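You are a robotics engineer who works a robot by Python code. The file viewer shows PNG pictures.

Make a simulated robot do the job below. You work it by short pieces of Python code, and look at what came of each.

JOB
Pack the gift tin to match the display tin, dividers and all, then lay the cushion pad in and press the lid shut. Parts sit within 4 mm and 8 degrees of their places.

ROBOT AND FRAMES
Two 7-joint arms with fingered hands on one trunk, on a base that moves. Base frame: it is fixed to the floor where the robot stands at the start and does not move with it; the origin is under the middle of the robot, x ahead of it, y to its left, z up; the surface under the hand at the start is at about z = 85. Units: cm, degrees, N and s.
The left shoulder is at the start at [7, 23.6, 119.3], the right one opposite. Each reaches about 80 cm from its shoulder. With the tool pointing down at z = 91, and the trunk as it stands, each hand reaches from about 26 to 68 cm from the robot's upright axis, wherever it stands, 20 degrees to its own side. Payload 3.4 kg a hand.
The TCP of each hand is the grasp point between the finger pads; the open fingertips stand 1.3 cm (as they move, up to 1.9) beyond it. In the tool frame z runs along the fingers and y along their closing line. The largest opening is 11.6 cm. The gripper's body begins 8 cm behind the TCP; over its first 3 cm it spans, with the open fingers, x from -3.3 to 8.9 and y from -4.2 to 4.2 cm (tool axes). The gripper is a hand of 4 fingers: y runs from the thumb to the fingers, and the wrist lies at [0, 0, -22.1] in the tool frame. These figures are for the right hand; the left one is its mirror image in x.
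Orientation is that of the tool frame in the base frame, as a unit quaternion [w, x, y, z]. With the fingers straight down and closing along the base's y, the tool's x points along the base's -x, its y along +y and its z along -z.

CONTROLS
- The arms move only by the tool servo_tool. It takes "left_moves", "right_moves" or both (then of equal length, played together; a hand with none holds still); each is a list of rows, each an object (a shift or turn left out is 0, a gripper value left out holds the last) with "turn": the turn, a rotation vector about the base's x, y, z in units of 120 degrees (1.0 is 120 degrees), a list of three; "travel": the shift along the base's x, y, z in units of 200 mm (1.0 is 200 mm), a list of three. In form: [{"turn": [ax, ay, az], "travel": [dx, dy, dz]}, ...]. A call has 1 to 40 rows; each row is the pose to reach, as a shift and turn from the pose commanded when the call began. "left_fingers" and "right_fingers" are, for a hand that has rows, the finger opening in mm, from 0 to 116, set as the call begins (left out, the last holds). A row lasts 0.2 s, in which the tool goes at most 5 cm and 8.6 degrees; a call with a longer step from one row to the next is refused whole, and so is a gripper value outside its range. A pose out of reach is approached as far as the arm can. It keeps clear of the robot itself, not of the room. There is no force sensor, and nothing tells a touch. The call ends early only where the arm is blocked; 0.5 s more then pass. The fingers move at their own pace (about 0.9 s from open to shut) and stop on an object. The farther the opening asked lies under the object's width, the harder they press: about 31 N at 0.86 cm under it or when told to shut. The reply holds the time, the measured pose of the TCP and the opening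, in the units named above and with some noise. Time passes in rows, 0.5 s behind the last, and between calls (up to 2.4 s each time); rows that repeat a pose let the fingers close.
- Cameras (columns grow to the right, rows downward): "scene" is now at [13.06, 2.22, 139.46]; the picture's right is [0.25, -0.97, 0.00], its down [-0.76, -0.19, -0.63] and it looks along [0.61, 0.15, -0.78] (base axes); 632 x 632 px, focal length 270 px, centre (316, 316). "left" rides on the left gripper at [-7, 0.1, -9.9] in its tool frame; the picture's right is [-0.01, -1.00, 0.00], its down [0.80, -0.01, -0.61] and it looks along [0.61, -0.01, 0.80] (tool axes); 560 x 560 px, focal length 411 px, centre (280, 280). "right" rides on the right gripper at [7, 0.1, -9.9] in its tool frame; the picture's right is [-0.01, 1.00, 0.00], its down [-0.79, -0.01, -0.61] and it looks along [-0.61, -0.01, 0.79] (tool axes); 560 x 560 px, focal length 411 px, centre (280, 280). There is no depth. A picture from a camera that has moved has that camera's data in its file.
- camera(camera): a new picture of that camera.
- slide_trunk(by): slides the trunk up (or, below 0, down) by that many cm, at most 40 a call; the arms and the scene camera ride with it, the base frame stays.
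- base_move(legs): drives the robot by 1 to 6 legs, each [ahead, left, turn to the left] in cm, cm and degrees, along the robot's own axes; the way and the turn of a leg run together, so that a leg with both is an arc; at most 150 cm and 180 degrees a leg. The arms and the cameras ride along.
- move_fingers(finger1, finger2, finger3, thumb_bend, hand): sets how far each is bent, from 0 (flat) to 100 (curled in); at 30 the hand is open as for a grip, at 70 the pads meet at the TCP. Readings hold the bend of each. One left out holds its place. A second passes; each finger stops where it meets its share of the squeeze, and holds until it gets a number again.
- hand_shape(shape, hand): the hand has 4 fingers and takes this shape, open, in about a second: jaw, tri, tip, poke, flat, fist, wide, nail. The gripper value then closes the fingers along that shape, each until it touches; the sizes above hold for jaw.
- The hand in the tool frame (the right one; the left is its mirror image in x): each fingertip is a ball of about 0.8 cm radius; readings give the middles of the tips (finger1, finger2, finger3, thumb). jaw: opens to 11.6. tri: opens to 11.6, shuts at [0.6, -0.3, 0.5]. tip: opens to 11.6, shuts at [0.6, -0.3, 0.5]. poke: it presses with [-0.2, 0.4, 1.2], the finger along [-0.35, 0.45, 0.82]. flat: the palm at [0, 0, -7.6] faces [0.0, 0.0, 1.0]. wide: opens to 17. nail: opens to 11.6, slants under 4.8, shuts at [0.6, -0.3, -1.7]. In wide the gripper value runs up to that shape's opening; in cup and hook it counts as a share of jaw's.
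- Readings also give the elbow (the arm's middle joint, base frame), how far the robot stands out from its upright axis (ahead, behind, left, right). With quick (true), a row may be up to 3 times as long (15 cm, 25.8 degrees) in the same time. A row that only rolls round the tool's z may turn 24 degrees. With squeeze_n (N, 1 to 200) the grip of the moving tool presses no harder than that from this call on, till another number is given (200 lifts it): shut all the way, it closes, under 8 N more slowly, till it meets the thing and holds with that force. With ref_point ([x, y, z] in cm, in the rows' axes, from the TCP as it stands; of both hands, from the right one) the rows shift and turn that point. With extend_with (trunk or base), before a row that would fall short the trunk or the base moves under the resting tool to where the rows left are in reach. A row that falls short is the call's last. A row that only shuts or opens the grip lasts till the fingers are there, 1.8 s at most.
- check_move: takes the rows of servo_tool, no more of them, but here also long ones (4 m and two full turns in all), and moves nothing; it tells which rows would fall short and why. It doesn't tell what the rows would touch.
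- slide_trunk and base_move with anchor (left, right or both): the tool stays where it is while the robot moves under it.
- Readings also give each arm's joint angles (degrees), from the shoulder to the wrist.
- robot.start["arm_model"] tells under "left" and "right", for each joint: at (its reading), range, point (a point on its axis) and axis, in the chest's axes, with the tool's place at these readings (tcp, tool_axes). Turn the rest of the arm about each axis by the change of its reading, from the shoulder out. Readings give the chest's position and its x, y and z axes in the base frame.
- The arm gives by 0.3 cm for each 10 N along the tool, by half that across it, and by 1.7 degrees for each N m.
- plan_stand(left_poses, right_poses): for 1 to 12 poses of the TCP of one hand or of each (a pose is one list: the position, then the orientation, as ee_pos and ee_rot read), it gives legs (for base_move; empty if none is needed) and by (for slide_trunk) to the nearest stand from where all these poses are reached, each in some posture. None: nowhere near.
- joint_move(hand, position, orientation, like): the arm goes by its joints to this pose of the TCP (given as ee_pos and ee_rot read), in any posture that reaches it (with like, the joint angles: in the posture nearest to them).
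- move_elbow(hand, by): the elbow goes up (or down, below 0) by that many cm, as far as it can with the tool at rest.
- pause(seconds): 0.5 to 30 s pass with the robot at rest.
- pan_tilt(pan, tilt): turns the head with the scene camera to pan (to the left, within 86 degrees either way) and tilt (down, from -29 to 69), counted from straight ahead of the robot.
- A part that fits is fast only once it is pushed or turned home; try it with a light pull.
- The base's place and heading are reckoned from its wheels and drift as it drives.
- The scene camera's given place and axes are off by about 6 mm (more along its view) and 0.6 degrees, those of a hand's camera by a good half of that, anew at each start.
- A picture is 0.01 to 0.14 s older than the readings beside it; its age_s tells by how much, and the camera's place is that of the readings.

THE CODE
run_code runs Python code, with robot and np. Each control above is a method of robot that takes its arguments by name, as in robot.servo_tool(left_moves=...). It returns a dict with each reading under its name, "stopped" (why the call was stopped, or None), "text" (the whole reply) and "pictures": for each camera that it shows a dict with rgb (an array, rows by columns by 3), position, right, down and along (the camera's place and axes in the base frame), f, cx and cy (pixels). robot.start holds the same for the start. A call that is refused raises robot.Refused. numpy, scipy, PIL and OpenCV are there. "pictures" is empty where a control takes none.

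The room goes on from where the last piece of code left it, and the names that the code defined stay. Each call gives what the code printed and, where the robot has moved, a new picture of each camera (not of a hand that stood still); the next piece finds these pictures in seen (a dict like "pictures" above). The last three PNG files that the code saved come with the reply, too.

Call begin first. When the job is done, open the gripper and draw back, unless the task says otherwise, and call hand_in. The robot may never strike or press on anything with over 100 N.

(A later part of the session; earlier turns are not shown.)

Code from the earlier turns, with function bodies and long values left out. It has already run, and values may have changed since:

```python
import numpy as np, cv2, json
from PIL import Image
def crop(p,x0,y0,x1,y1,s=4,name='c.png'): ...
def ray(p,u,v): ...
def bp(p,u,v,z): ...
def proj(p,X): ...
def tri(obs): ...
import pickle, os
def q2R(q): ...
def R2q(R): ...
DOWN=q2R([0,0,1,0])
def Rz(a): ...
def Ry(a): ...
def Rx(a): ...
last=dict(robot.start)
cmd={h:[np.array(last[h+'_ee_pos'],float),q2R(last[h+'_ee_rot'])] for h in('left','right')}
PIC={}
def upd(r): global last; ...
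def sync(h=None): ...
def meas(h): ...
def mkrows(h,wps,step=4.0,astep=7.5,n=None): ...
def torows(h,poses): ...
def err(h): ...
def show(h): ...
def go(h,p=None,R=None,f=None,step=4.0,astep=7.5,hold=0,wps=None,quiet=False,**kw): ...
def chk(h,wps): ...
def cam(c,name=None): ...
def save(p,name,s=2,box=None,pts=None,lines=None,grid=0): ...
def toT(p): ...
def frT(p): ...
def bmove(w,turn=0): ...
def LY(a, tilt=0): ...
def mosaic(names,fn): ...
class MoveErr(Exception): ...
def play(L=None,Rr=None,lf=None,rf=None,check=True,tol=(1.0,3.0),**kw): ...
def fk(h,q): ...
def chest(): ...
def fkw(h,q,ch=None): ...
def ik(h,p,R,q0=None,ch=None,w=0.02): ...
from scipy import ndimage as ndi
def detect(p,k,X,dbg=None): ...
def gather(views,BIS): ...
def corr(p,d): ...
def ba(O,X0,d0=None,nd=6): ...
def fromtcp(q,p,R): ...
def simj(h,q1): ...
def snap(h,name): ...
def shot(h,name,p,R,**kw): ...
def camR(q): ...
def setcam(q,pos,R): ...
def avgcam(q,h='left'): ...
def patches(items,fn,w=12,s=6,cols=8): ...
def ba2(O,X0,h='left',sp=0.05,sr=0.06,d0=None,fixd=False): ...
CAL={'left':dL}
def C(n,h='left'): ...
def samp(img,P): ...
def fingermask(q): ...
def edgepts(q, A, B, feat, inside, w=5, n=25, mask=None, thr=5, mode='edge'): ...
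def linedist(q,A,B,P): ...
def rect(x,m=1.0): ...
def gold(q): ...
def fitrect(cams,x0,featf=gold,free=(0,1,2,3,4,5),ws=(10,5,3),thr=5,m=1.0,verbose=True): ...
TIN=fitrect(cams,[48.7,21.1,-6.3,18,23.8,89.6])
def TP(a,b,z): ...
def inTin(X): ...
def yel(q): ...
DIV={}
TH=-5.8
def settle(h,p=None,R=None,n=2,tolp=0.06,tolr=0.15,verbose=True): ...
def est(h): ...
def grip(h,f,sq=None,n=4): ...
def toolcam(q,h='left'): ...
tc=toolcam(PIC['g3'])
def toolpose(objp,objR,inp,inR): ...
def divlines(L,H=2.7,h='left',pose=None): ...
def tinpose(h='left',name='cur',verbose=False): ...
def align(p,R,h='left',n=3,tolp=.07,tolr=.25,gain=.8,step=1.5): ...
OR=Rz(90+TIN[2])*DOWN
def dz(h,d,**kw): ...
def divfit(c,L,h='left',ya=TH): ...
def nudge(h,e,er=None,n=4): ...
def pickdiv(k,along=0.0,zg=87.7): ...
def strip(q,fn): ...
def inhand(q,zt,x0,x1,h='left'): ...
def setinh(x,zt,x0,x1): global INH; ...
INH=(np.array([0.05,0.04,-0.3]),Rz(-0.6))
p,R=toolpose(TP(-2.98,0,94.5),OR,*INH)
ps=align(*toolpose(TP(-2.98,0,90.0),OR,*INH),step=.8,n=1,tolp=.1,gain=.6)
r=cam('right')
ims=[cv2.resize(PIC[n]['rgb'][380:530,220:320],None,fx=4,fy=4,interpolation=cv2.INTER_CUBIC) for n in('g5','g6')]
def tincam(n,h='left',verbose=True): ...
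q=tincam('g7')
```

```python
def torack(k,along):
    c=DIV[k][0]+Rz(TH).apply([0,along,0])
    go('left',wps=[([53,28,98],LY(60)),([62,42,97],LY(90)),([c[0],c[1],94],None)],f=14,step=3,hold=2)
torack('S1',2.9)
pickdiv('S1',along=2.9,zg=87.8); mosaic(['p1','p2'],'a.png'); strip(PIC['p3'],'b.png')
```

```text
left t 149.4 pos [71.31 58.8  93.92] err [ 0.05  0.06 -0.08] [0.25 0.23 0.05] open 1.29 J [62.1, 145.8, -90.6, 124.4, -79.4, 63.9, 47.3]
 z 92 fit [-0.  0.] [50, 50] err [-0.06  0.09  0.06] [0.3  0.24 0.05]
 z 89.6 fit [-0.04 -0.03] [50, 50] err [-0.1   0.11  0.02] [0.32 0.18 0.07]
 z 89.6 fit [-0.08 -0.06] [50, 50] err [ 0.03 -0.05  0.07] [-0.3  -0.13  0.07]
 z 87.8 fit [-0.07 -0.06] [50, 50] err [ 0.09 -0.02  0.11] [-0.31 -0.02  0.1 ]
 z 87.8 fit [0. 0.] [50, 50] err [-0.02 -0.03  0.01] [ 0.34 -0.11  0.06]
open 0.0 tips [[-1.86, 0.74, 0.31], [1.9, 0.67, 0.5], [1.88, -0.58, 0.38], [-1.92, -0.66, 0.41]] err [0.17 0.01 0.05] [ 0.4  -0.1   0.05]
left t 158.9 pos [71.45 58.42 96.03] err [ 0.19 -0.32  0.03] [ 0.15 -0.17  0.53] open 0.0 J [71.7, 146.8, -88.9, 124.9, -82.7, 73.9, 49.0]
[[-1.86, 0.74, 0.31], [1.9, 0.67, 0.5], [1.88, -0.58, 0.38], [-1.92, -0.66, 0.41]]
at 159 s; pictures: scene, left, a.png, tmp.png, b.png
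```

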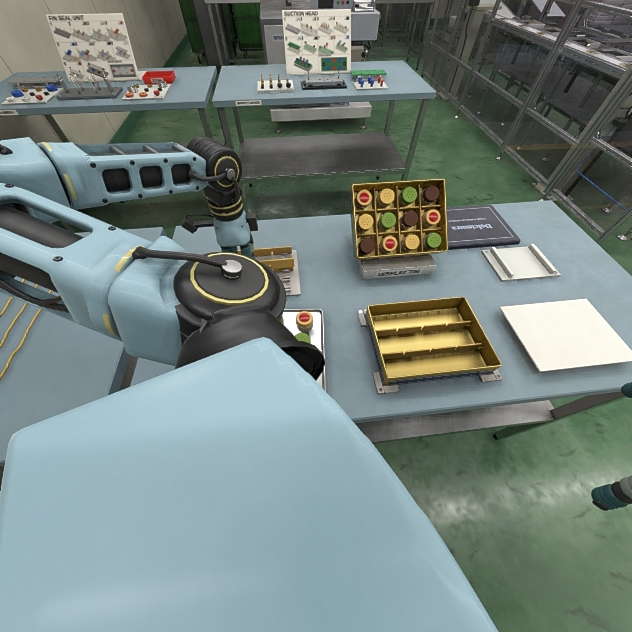

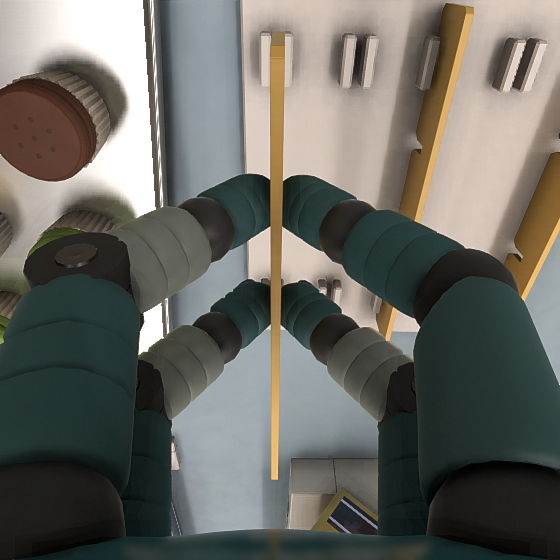

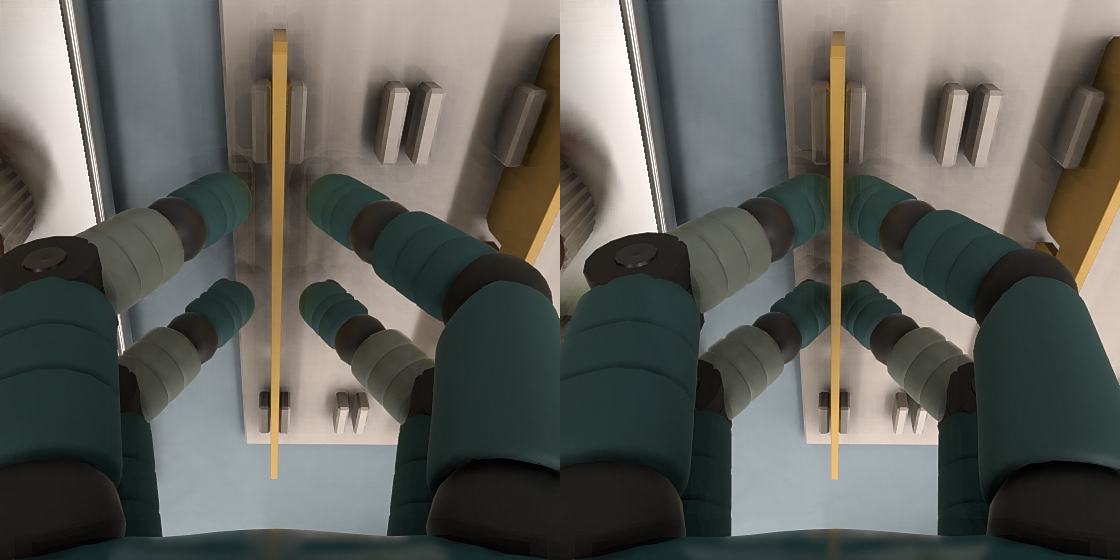

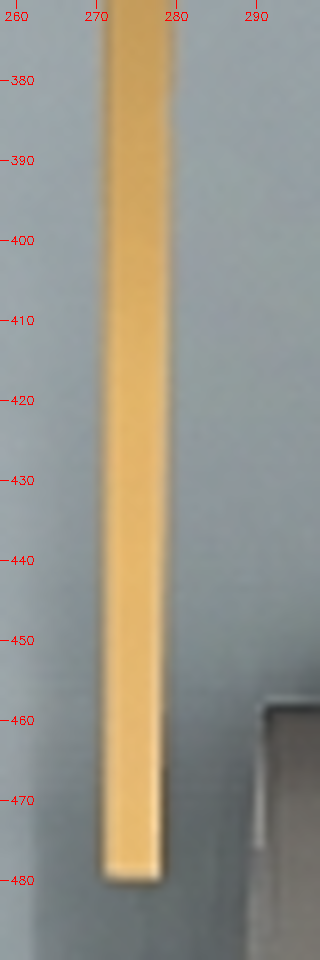

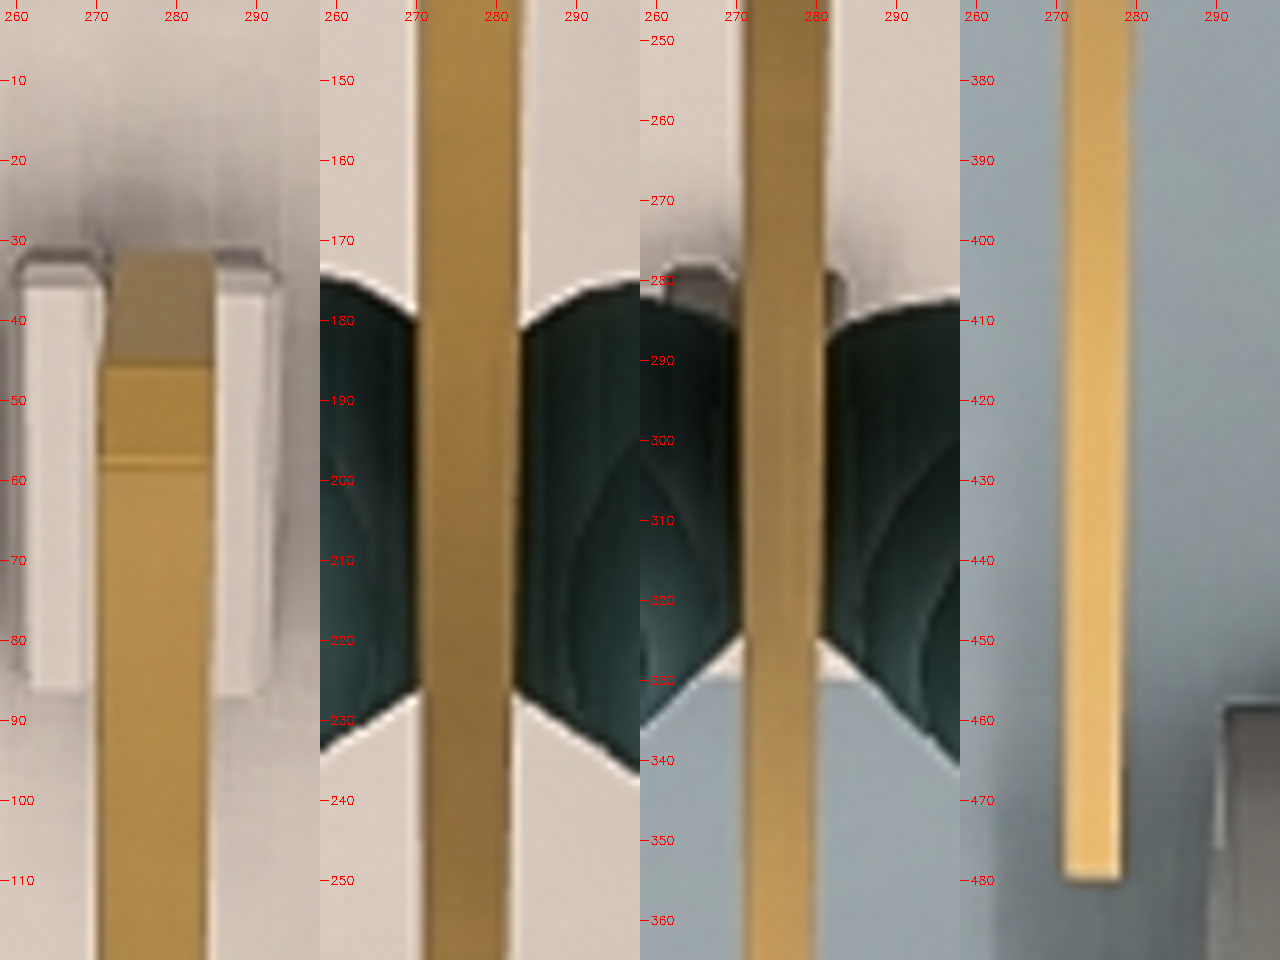

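```python
if os.path.exists('tmp.png'): os.remove('tmp.png')
a=bp(tc,277.5,57.5,-.3);b=bp(tc,274.4,480,-.3); print(a,b,(a+b)/2,b[0]-a[0])
XS=(a[0]+b[0])/2
OR0=Rz(TIN[2])*DOWN
def carryS(y):
    setinh(XS,-.3,-5.3,11)
    p,R=toolpose(TP(0,y,94.5),OR0,*INH)
    go('left',wps=[([68,50,96.5],None),([62,42,97],None),([54,29,97],None),(p+[0,0,2],R),(p,R)],step=3,hold=3)
    setinh(XS,-.3,-5.3,11)
    ps=align(*toolpose(TP(-0.02,y,92.8),OR0,*INH),tolp=.08); print([inTin(x) for l in divlines(17.5,pose=ps) for x in l])
carryS(-5.93)
q=tincam('cur')
save(q,'a.png',2,grid=50,lines=[(A,B) for A,B,_ in rect(TIN,0)])
```

```text
[-5.53  0.06 -0.3 ] [11.65  0.01 -0.3 ] [ 3.06  0.04 -0.3 ] 17.17789061020755
in hand [ 3.06  0.04 -0.3 ] -0.1999999999999984
left t 165.5 pos [50.78 14.73 94.09] err [ 0.02  0.01 -0.11] [-0.01 -0.11  0.3 ] open 0.0 J [71.6, 50.8, -71.4, 94.4, -101.6, 94.8, 22.5]
in hand [ 3.06  0.01 -0.3 ] -0.09999999999999831
  align 0 err [ 0.2  -0.03  0.02] [-0.04 -0.09  0.2 ] fit [-0.26  0.07  0.04]
  align 1 err [-0.12  0.02 -0.05] [-0.07 -0.12  0.22] fit [0.02 0.05 0.05]
  align 2 err [-0.16 -0.08 -0.09] [ 0.    0.33 -0.26] fit [0.2  0.07 0.  ]
  align 3 err [0.19 0.07 0.15] [-0.16 -0.08 -0.28] fit [-0.07  0.02  0.08]
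[array([ 8.91, -5.87, 92.96]), array([-8.59, -5.79, 92.93]), array([ 8.91, -5.88, 90.26]), array([-8.59, -5.79, 90.23])]
[(0, 12, -0.0), (2, 11, -0.0)]
fit [-0.07  0.02  0.08]
at 169 s; pictures: scene, left, a.png
```

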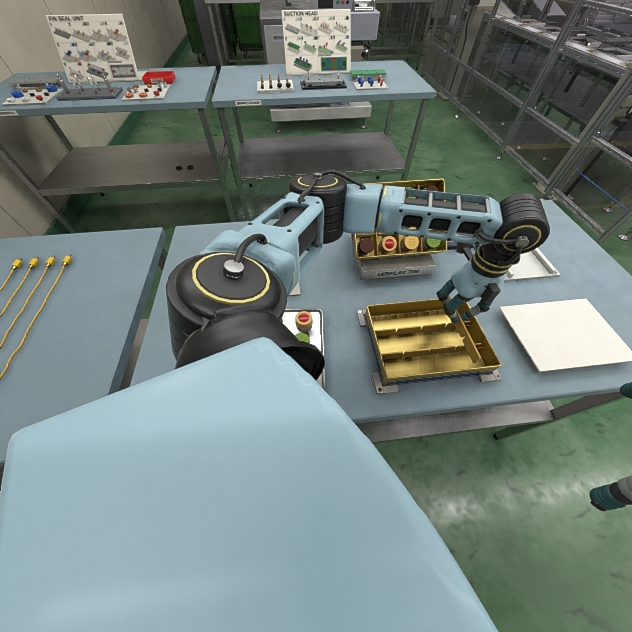

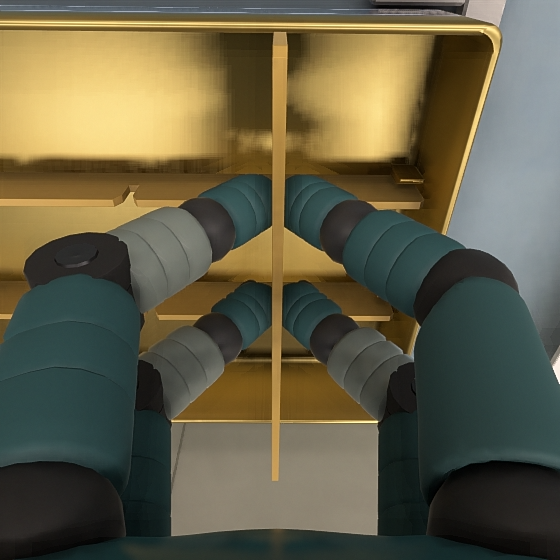

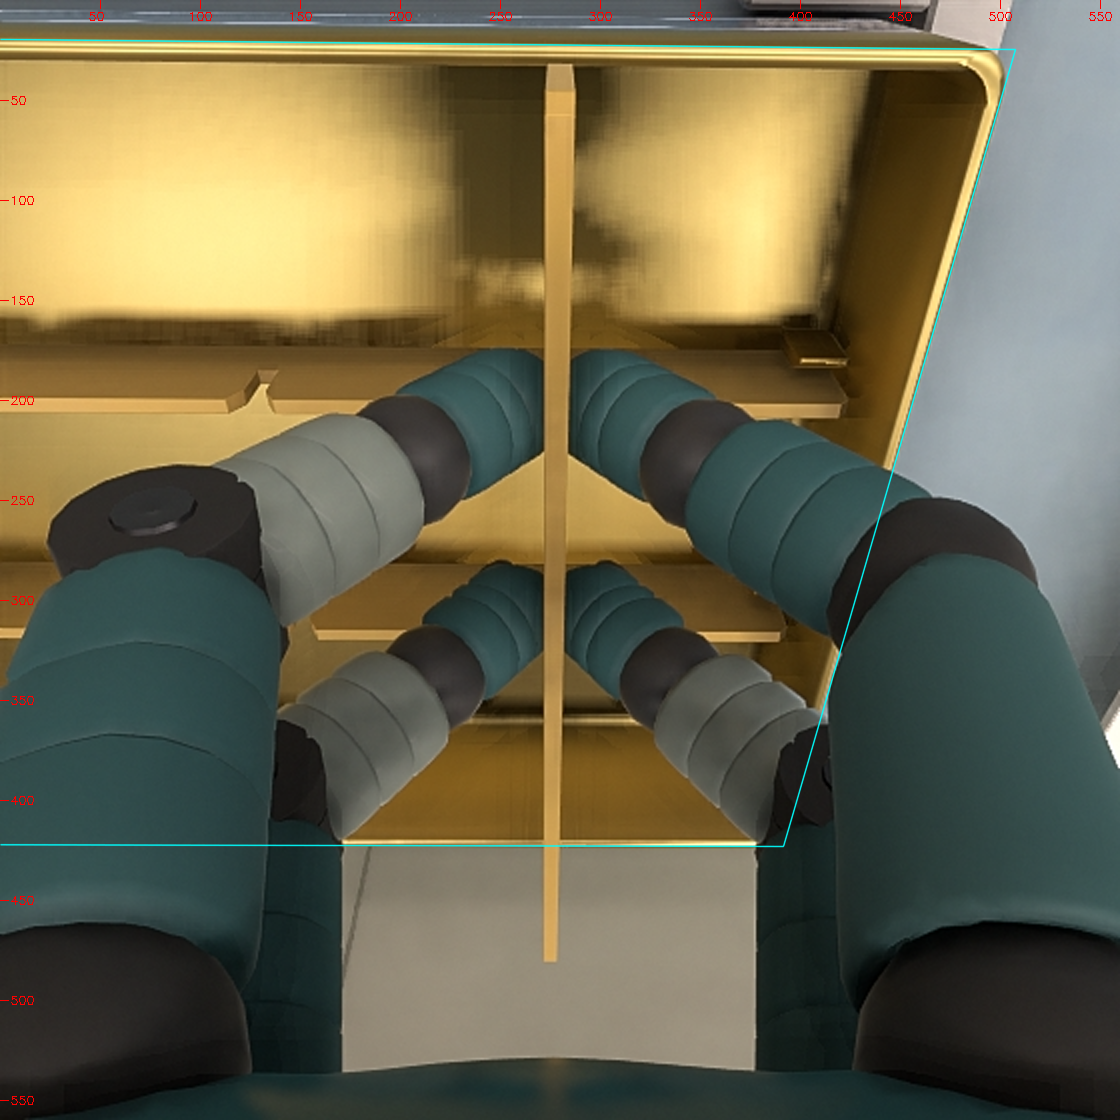

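```python
def shift(h,v,step=.5,hold=2,yaw=0,quiet=False):
    return go(h,cmd[h][0]+Rz(TIN[2]).apply(v),Rz(yaw)*cmd[h][1],step=step,hold=hold,quiet=quiet)
shift('left',[-0.25,-0.05,-0.4],yaw=.15)
def viewS():
    q=snap('left','cur'); ps=tinpose(); print(ps[2],[inTin(x) for l in divlines(17.25,pose=ps[:2]) for x in l])
    save(q,'a.png',6,(200,0,360,80),grid=10); save(q,'b.png',4,(140,160,420,500),grid=20)
XS=2.88; setinh(XS,-.4,-5.3,11); viewS()
```

```text
left t 170.0 pos [50.45 14.68 92.1 ] err [-0.04 -0.05  0.  ] [0.   0.   0.16] open 0.0 J [69.7, 50.4, -72.2, 94.0, -102.8, 92.7, 22.6]
in hand [ 2.88 -0.01 -0.4 ] -0.09999999999999831
[ 0.05  0.01 -0.18] [array([ 8.49, -5.94, 92.51]), array([-8.76, -6.08, 92.51]), array([ 8.49, -5.94, 89.81]), array([-8.76, -6.08, 89.81])]
at 170 s; pictures: scene, left, a.png, b.png
```

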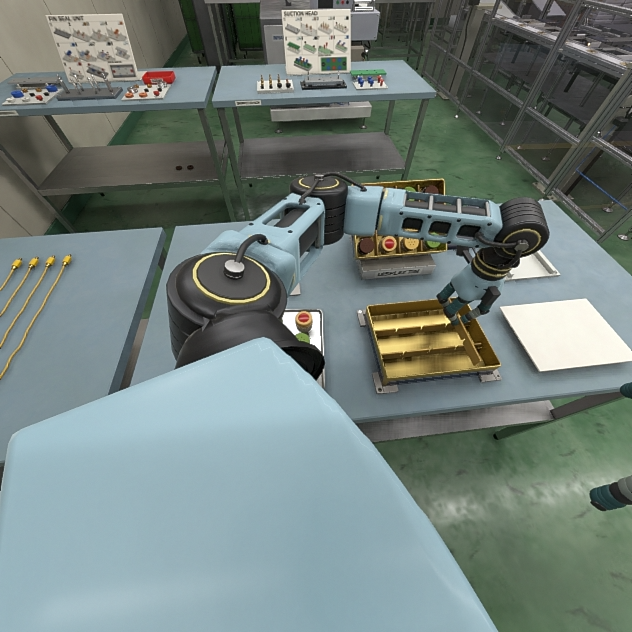

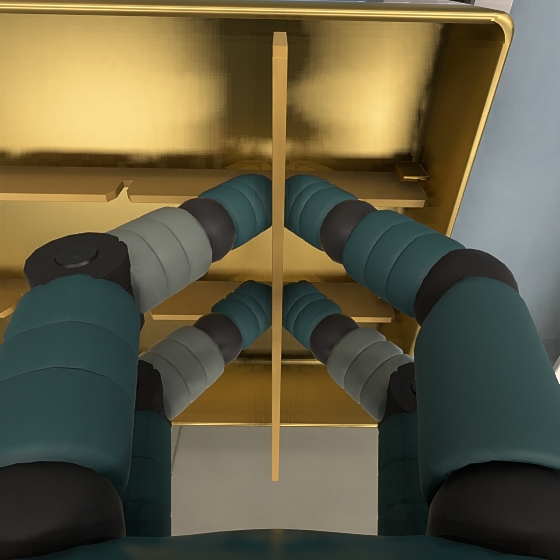

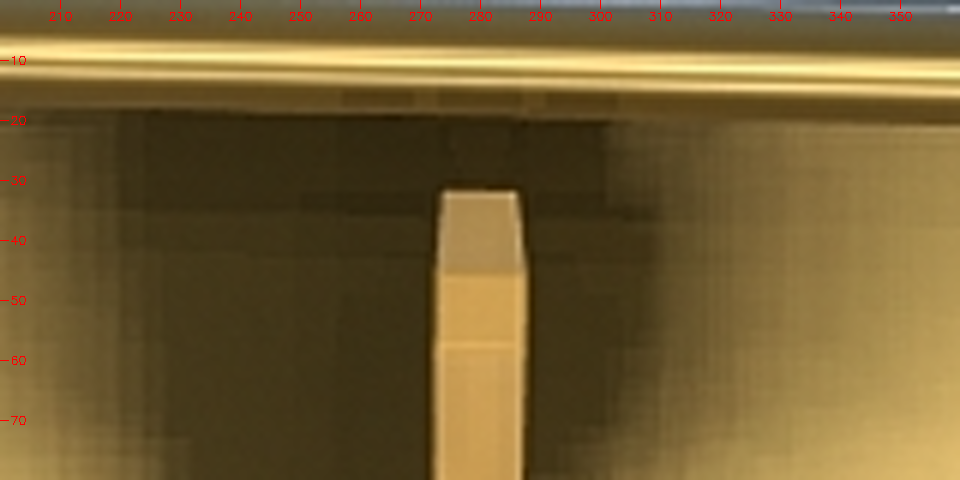

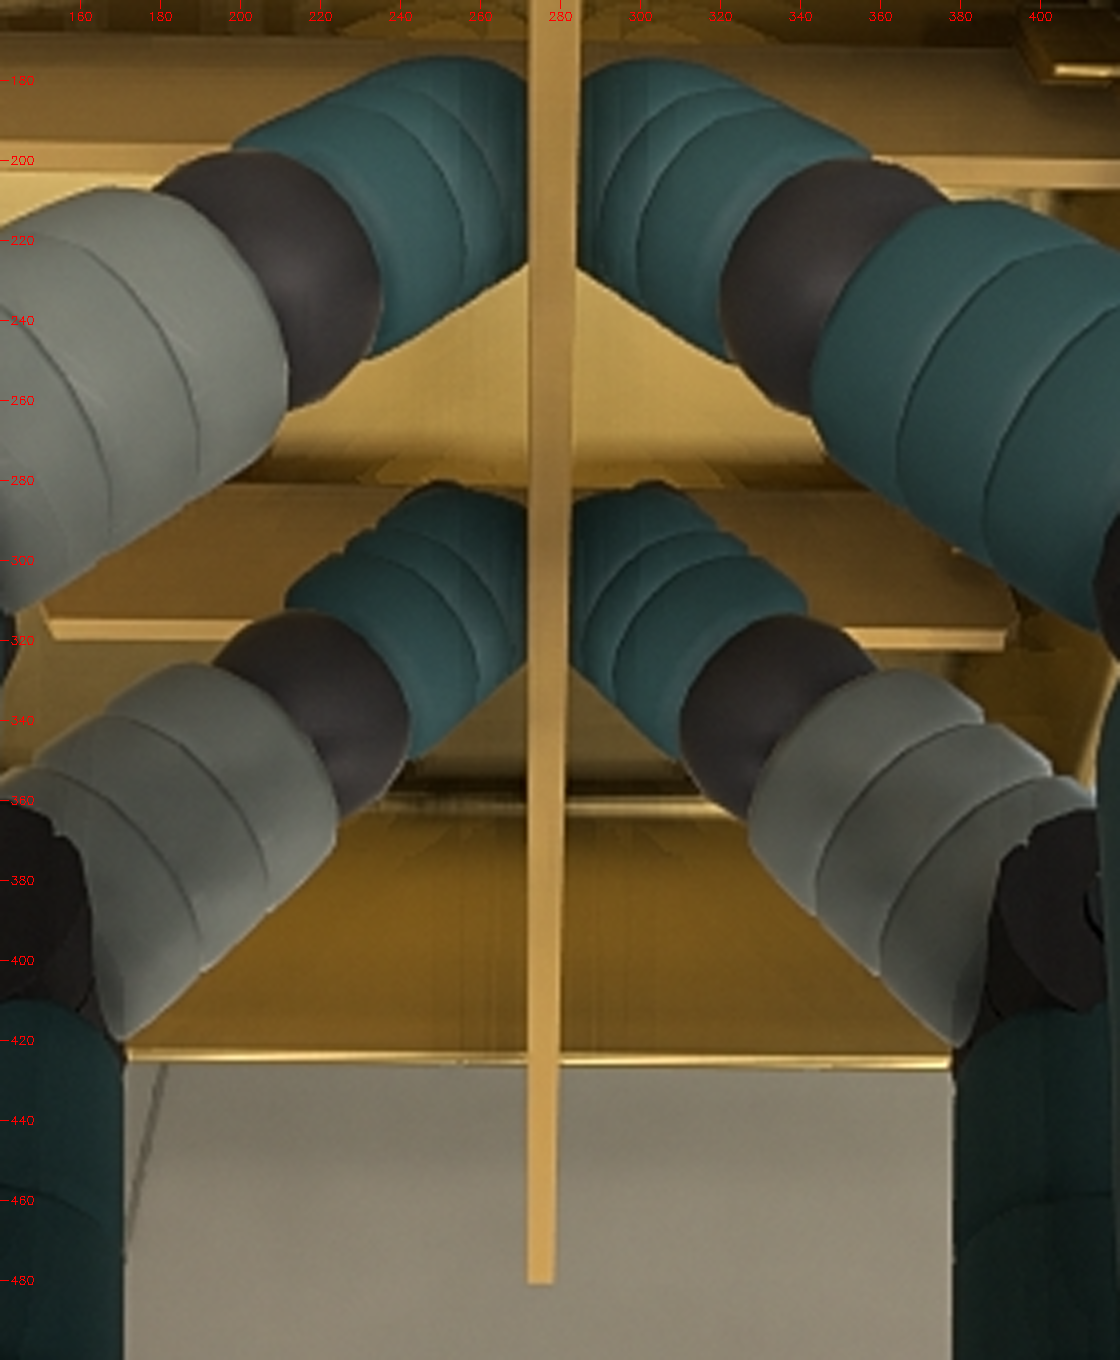

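```python
shift('left',[0.1,0.03,0],yaw=-.5)
shift('left',[0,0,-1.6],step=.4); snap('left','d1')
shift('left',[0,0,-1.2],step=.3); snap('left','d2')
ps=tinpose(); print(ps[2],[inTin(x) for l in divlines(17.25,pose=ps[:2]) for x in l]); print(last['left_fingertips'])
mosaic(['d1','d2'],'a.png'); strip(PIC['d2'],'b.png')
```

```text
left t 170.7 pos [50.7  14.81 92.2 ] err [0.11 0.06 0.1 ] [0.01 0.23 0.09] open 0.0 J [69.7, 50.5, -72.2, 93.9, -102.6, 92.7, 21.9]
left t 172.0 pos [50.71 14.76 90.54] err [0.12 0.01 0.04] [0.13 0.22 0.09] open 0.0 J [68.2, 50.3, -72.9, 93.1, -103.7, 90.7, 21.5]
left t 173.3 pos [50.64 14.81 89.3 ] err [0.05 0.06 0.  ] [0.13 0.22 0.09] open 0.0 J [67.2, 50.0, -73.4, 92.5, -104.6, 89.3, 21.4]
[-0.12  0.05  0.04] [array([ 8.78, -5.96, 89.73]), array([-8.47, -5.87, 89.78]), array([ 8.77, -5.96, 87.03]), array([-8.48, -5.87, 87.08])]
[[-1.86, 0.74, 0.31], [1.88, 0.68, 0.36], [1.96, -0.74, 0.33], [-1.91, -0.71, 0.39]]
at 173 s; pictures: scene, left, a.png, tmp.png, b.png
```

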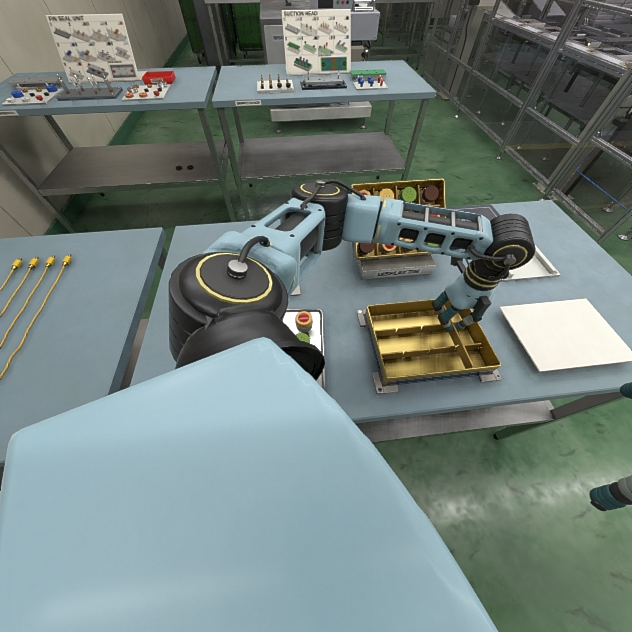

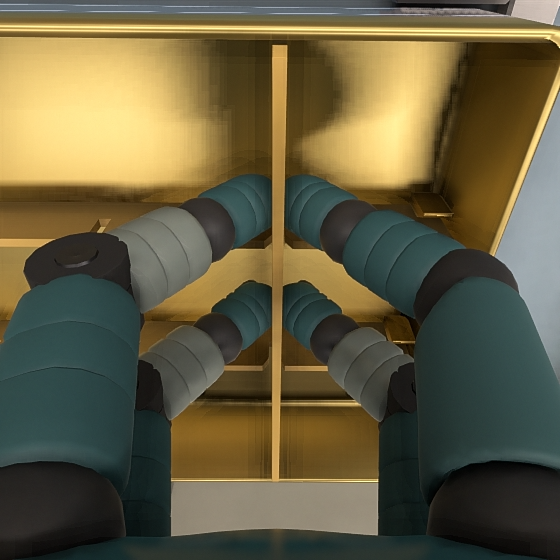

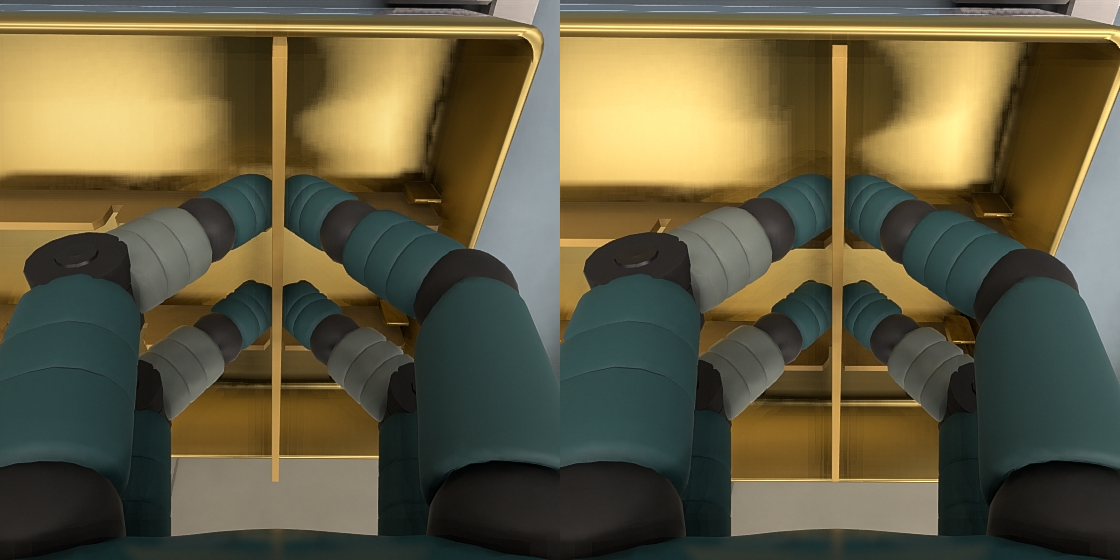

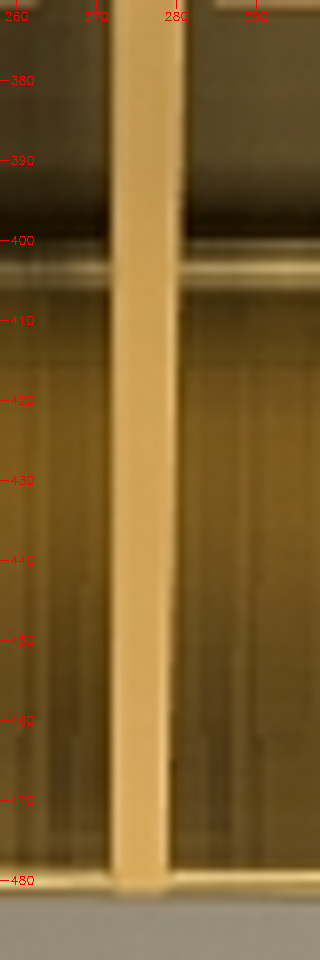

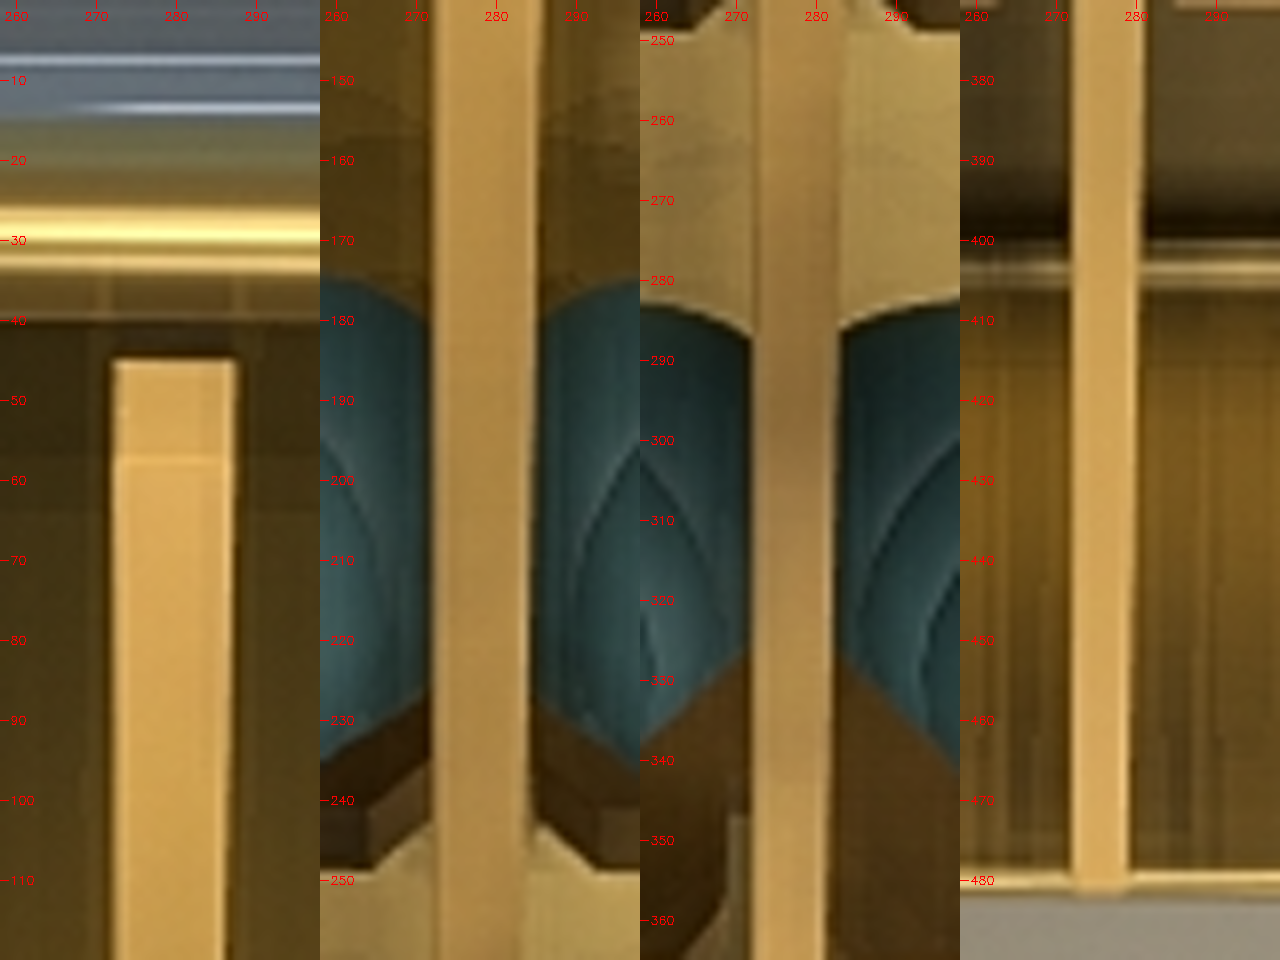

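```python
def strip(q,fn):
    ims=[]
    for y0 in(0,140,245,370):
        im=cv2.resize(np.ascontiguousarray(q['rgb'][y0:y0+120,258:298]),None,fx=8,fy=8,interpolation=cv2.INTER_CUBIC)
        for x in(260,270,280,290): cv2.line(im,((x-258)*8,0),((x-258)*8,8),(255,0,0),1);cv2.putText(im,str(x),((x-258)*8-12,20),0,.4,(255,0,0),1)
        for y in range(y0//10*10+10,y0+120,10): cv2.line(im,(0,(y-y0)*8),(8,(y-y0)*8),(255,0,0),1);cv2.putText(im,str(y),(10,(y-y0)*8+4),0,.4,(255,0,0),1)
        ims.append(im)
    Image.fromarray(np.hstack(ims)).save(fn)
shift('left',[-0.03,0,-0.9],step=.25); snap('left','d1')
shift('left',[0,0,-0.85],step=.25); snap('left','d2'); print(last['left_fingertips'])
grip('left',12,n=4); snap('left','d3')
dz('left',4,step=1.5); shot('left','d4',TP(3,-2,98),LY(0),f=80)
mosaic(['d1','d2','d3','d4'],'a.png'); save(PIC['d4'],'b.png',4,(230,0,480,360),grid=20)
```

```text
left t 174.6 pos [50.57 14.87 88.38] err [ 0.01  0.12 -0.02] [0.01 0.23 0.09] open 0.0 J [66.3, 49.7, -73.9, 92.2, -105.2, 88.2, 21.4]
left t 175.9 pos [50.57 14.85 87.52] err [ 0.01  0.1  -0.03] [0.12 0.11 0.09] open 0.0 J [65.6, 49.5, -74.2, 91.6, -105.7, 87.3, 21.1]
[[-1.86, 0.74, 0.31], [1.88, 0.68, 0.36], [1.96, -0.74, 0.33], [-1.91, -0.71, 0.39]]
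open 1.23 tips [[-1.88, 1.44, 0.43], [1.87, 1.4, 0.51], [1.85, -1.4, 0.5], [-1.91, -1.33, 0.42]] err [ 0.    0.1  -0.02] [0.01 0.23 0.09]
left t 178.6 pos [50.72 14.78 91.66] err [0.16 0.03 0.11] [0.01 0.11 0.09] open 1.23 J [69.9, 50.6, -73.7, 93.5, -102.6, 91.1, 21.8]
at 180 s; pictures: scene, left, a.png, b.png
```

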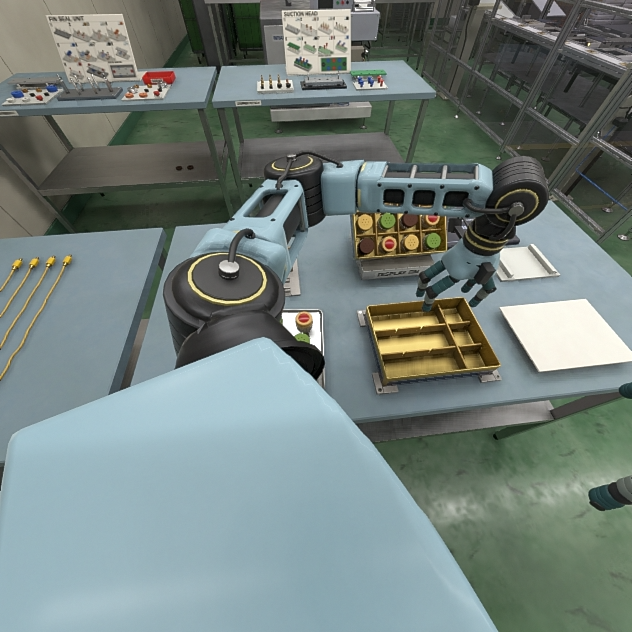

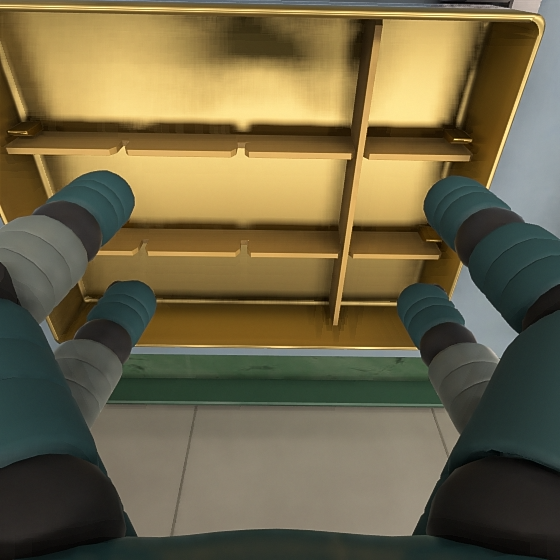

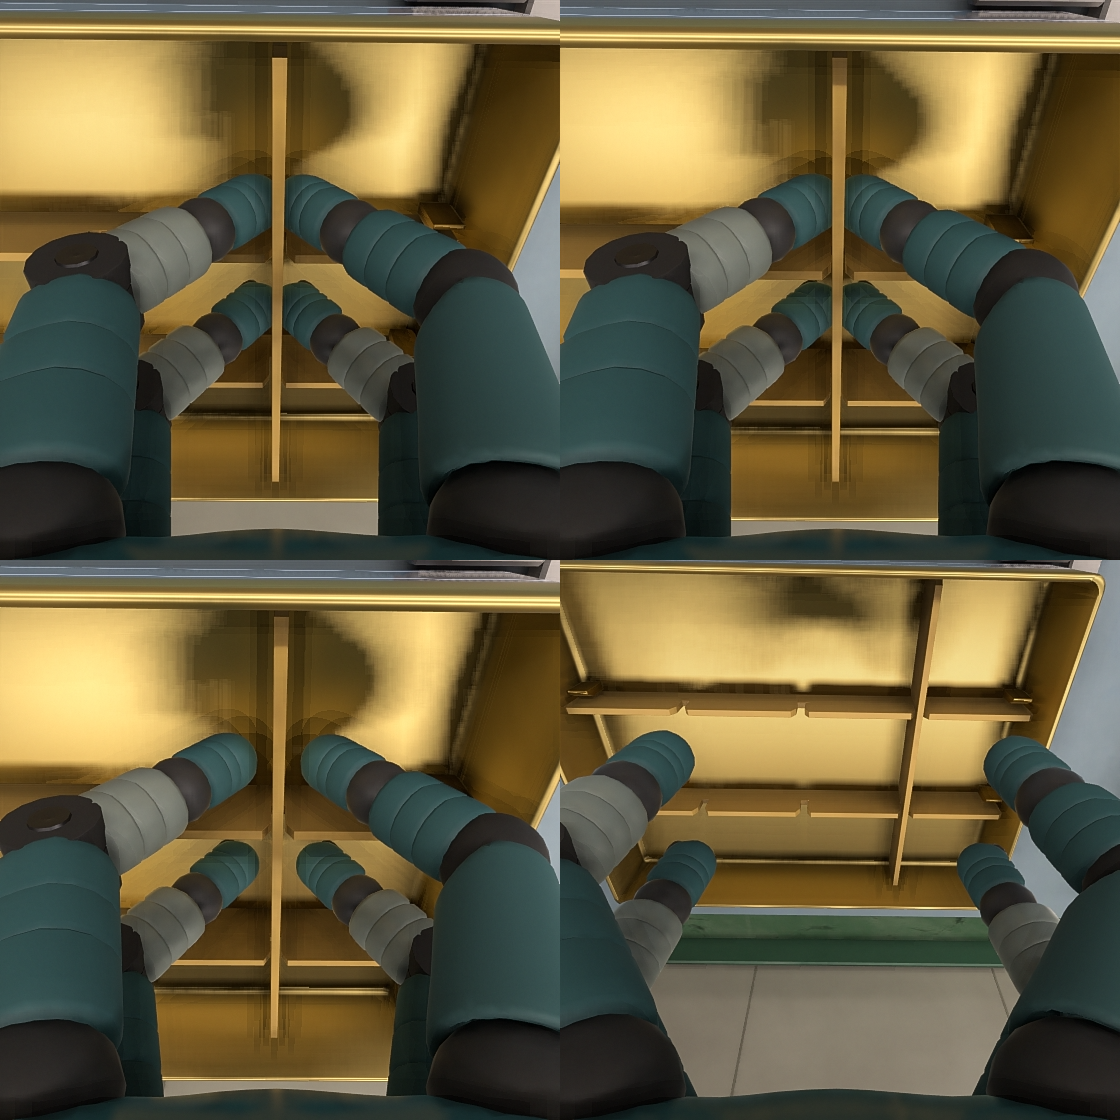

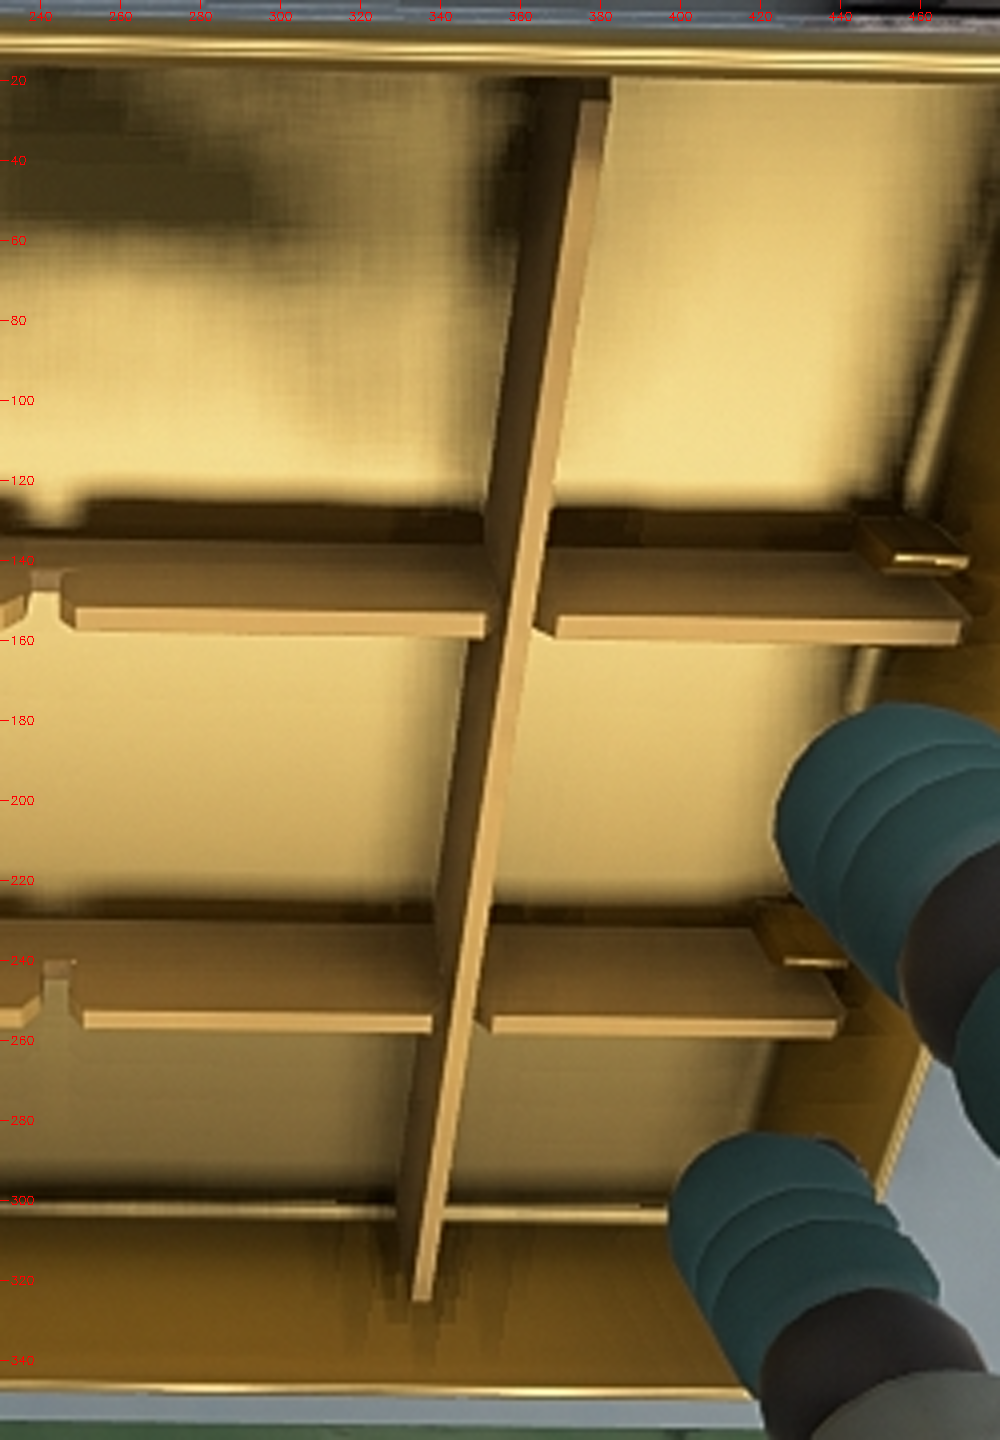

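```python
def nearend(q):
    g=q['rgb'][:,:,:].astype(float); f=(g[...,0]+g[...,1]-1.5*g[...,2])[:110,276:281].mean(1); return f
def align(p,R,h='left',n=2,tolp=.07,tolr=.3,gain=.6,step=1.5):
    go(h,p,R,hold=3,step=step,quiet=True)
    for i in range(n+1):
        pm,Rm,d=tinpose(h); e=p-pm; er=(R*Rm.inv()).as_rotvec()
        print('  align',i,'err',-e,-np.degrees(er),'fit',d)
        if i==n or(np.linalg.norm(e[:2])<tolp and abs(e[2])<2*tolp and np.degrees(np.linalg.norm(er))<tolr*2 and abs(np.degrees(er[2]))<tolr): break
        nudge(h,e*gain,er*gain)
    return pm,Rm
def carryS(y):
    setinh(XS,-.4,-5.3,11)
    p,R=toolpose(TP(0,y,94.5),OR0,*INH)
    go('left',wps=[([70,50,96.5],None),([62,42,97],None),([54,30,97],LY(70)),(p+[0,0,2],R),(p,R)],step=3,hold=3)
    setinh(XS,-.4,-5.3,11)
    ps=align(*toolpose(TP(-0.02,y,92.6),OR0,*INH),tolp=.13); print([inTin(x) for l in divlines(17.25,pose=ps) for x in l])
torack('S2',2.9)
pickdiv('S2',along=2.9,zg=87.8); strip(PIC['p3'],'c.png')
carryS(0.03); viewS()
```

```text
left t 185.0 pos [78.14 58.14 93.8 ] err [-0.06  0.09 -0.2 ] [-0.07  0.25 -0.36] open 1.29 J [70.5, 135.1, -91.4, 107.2, -80.8, 71.6, 41.4]
 z 92 fit [0.03 0.03] [50, 50] err [-0.05  0.02 -0.17] [ 0.09  0.17 -0.19]
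 z 92 fit [-0.01  0.01] [50, 50] err [ 0.13 -0.01  0.  ] [0.11 0.28 0.3 ]
 z 89.6 fit [0.05 0.08] [50, 50] err [0.09 0.12 0.16] [0.16 0.27 0.33]
 z 89.6 fit [ 0.01 -0.  ] [50, 50] err [-0.02  0.05  0.02] [ 0.01 -0.19 -0.19]
 z 87.8 fit [-0.05 -0.06] [50, 50] err [0.03 0.02 0.04] [-0.02 -0.16 -0.18]
open 0.0 tips [[-1.91, 0.73, 0.42], [1.88, 0.66, 0.4], [1.86, -0.58, 0.34], [-1.88, -0.59, 0.42]] err [0.   0.03 0.03] [ 0.07 -0.25 -0.2 ]
left t 193.7 pos [78.16 57.97 96.14] err [-0.04 -0.08  0.14] [-0.02 -0.32 -0.2 ] open 0.0 J [70.5, 136.3, -87.6, 108.0, -80.0, 75.0, 41.7]
[[-1.91, 0.73, 0.42], [1.88, 0.66, 0.4], [1.86, -0.58, 0.34], [-1.88, -0.59, 0.42]]
in hand [ 2.88  0.04 -0.4 ] -0.1999999999999984
left t 199.2 pos [51.3  20.64 94.08] err [ 0.11 -0.03 -0.02] [-0.11  0.01  0.07] open 0.0 J [67.6, 62.4, -69.2, 109.8, -99.5, 94.0, 26.3]
in hand [ 2.88  0.02 -0.4 ] -0.09999999999999831
odd fit [-0.8  -8.41 -0.02  0.    0.    0.  ]
  align 0 err [ 0.08 -0.01  0.06] [-0.14 -0.01  0.06] fit [-0.8  -8.41 -0.02]
[array([ 8.69,  0.03, 92.66]), array([-8.56,  0.02, 92.66]), array([ 8.69,  0.03, 89.96]), array([-8.56,  0.01, 89.96])]
odd fit [ 0.59  5.11 -0.05  0.    0.    0.  ]
[ 0.59  5.11 -0.05] [array([ 8.69,  0.03, 92.66]), array([-8.56,  0.02, 92.66]), array([ 8.69,  0.03, 89.96]), array([-8.56,  0.01, 89.96])]
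at 200 s; pictures: scene, left, c.png, a.png, b.png
```

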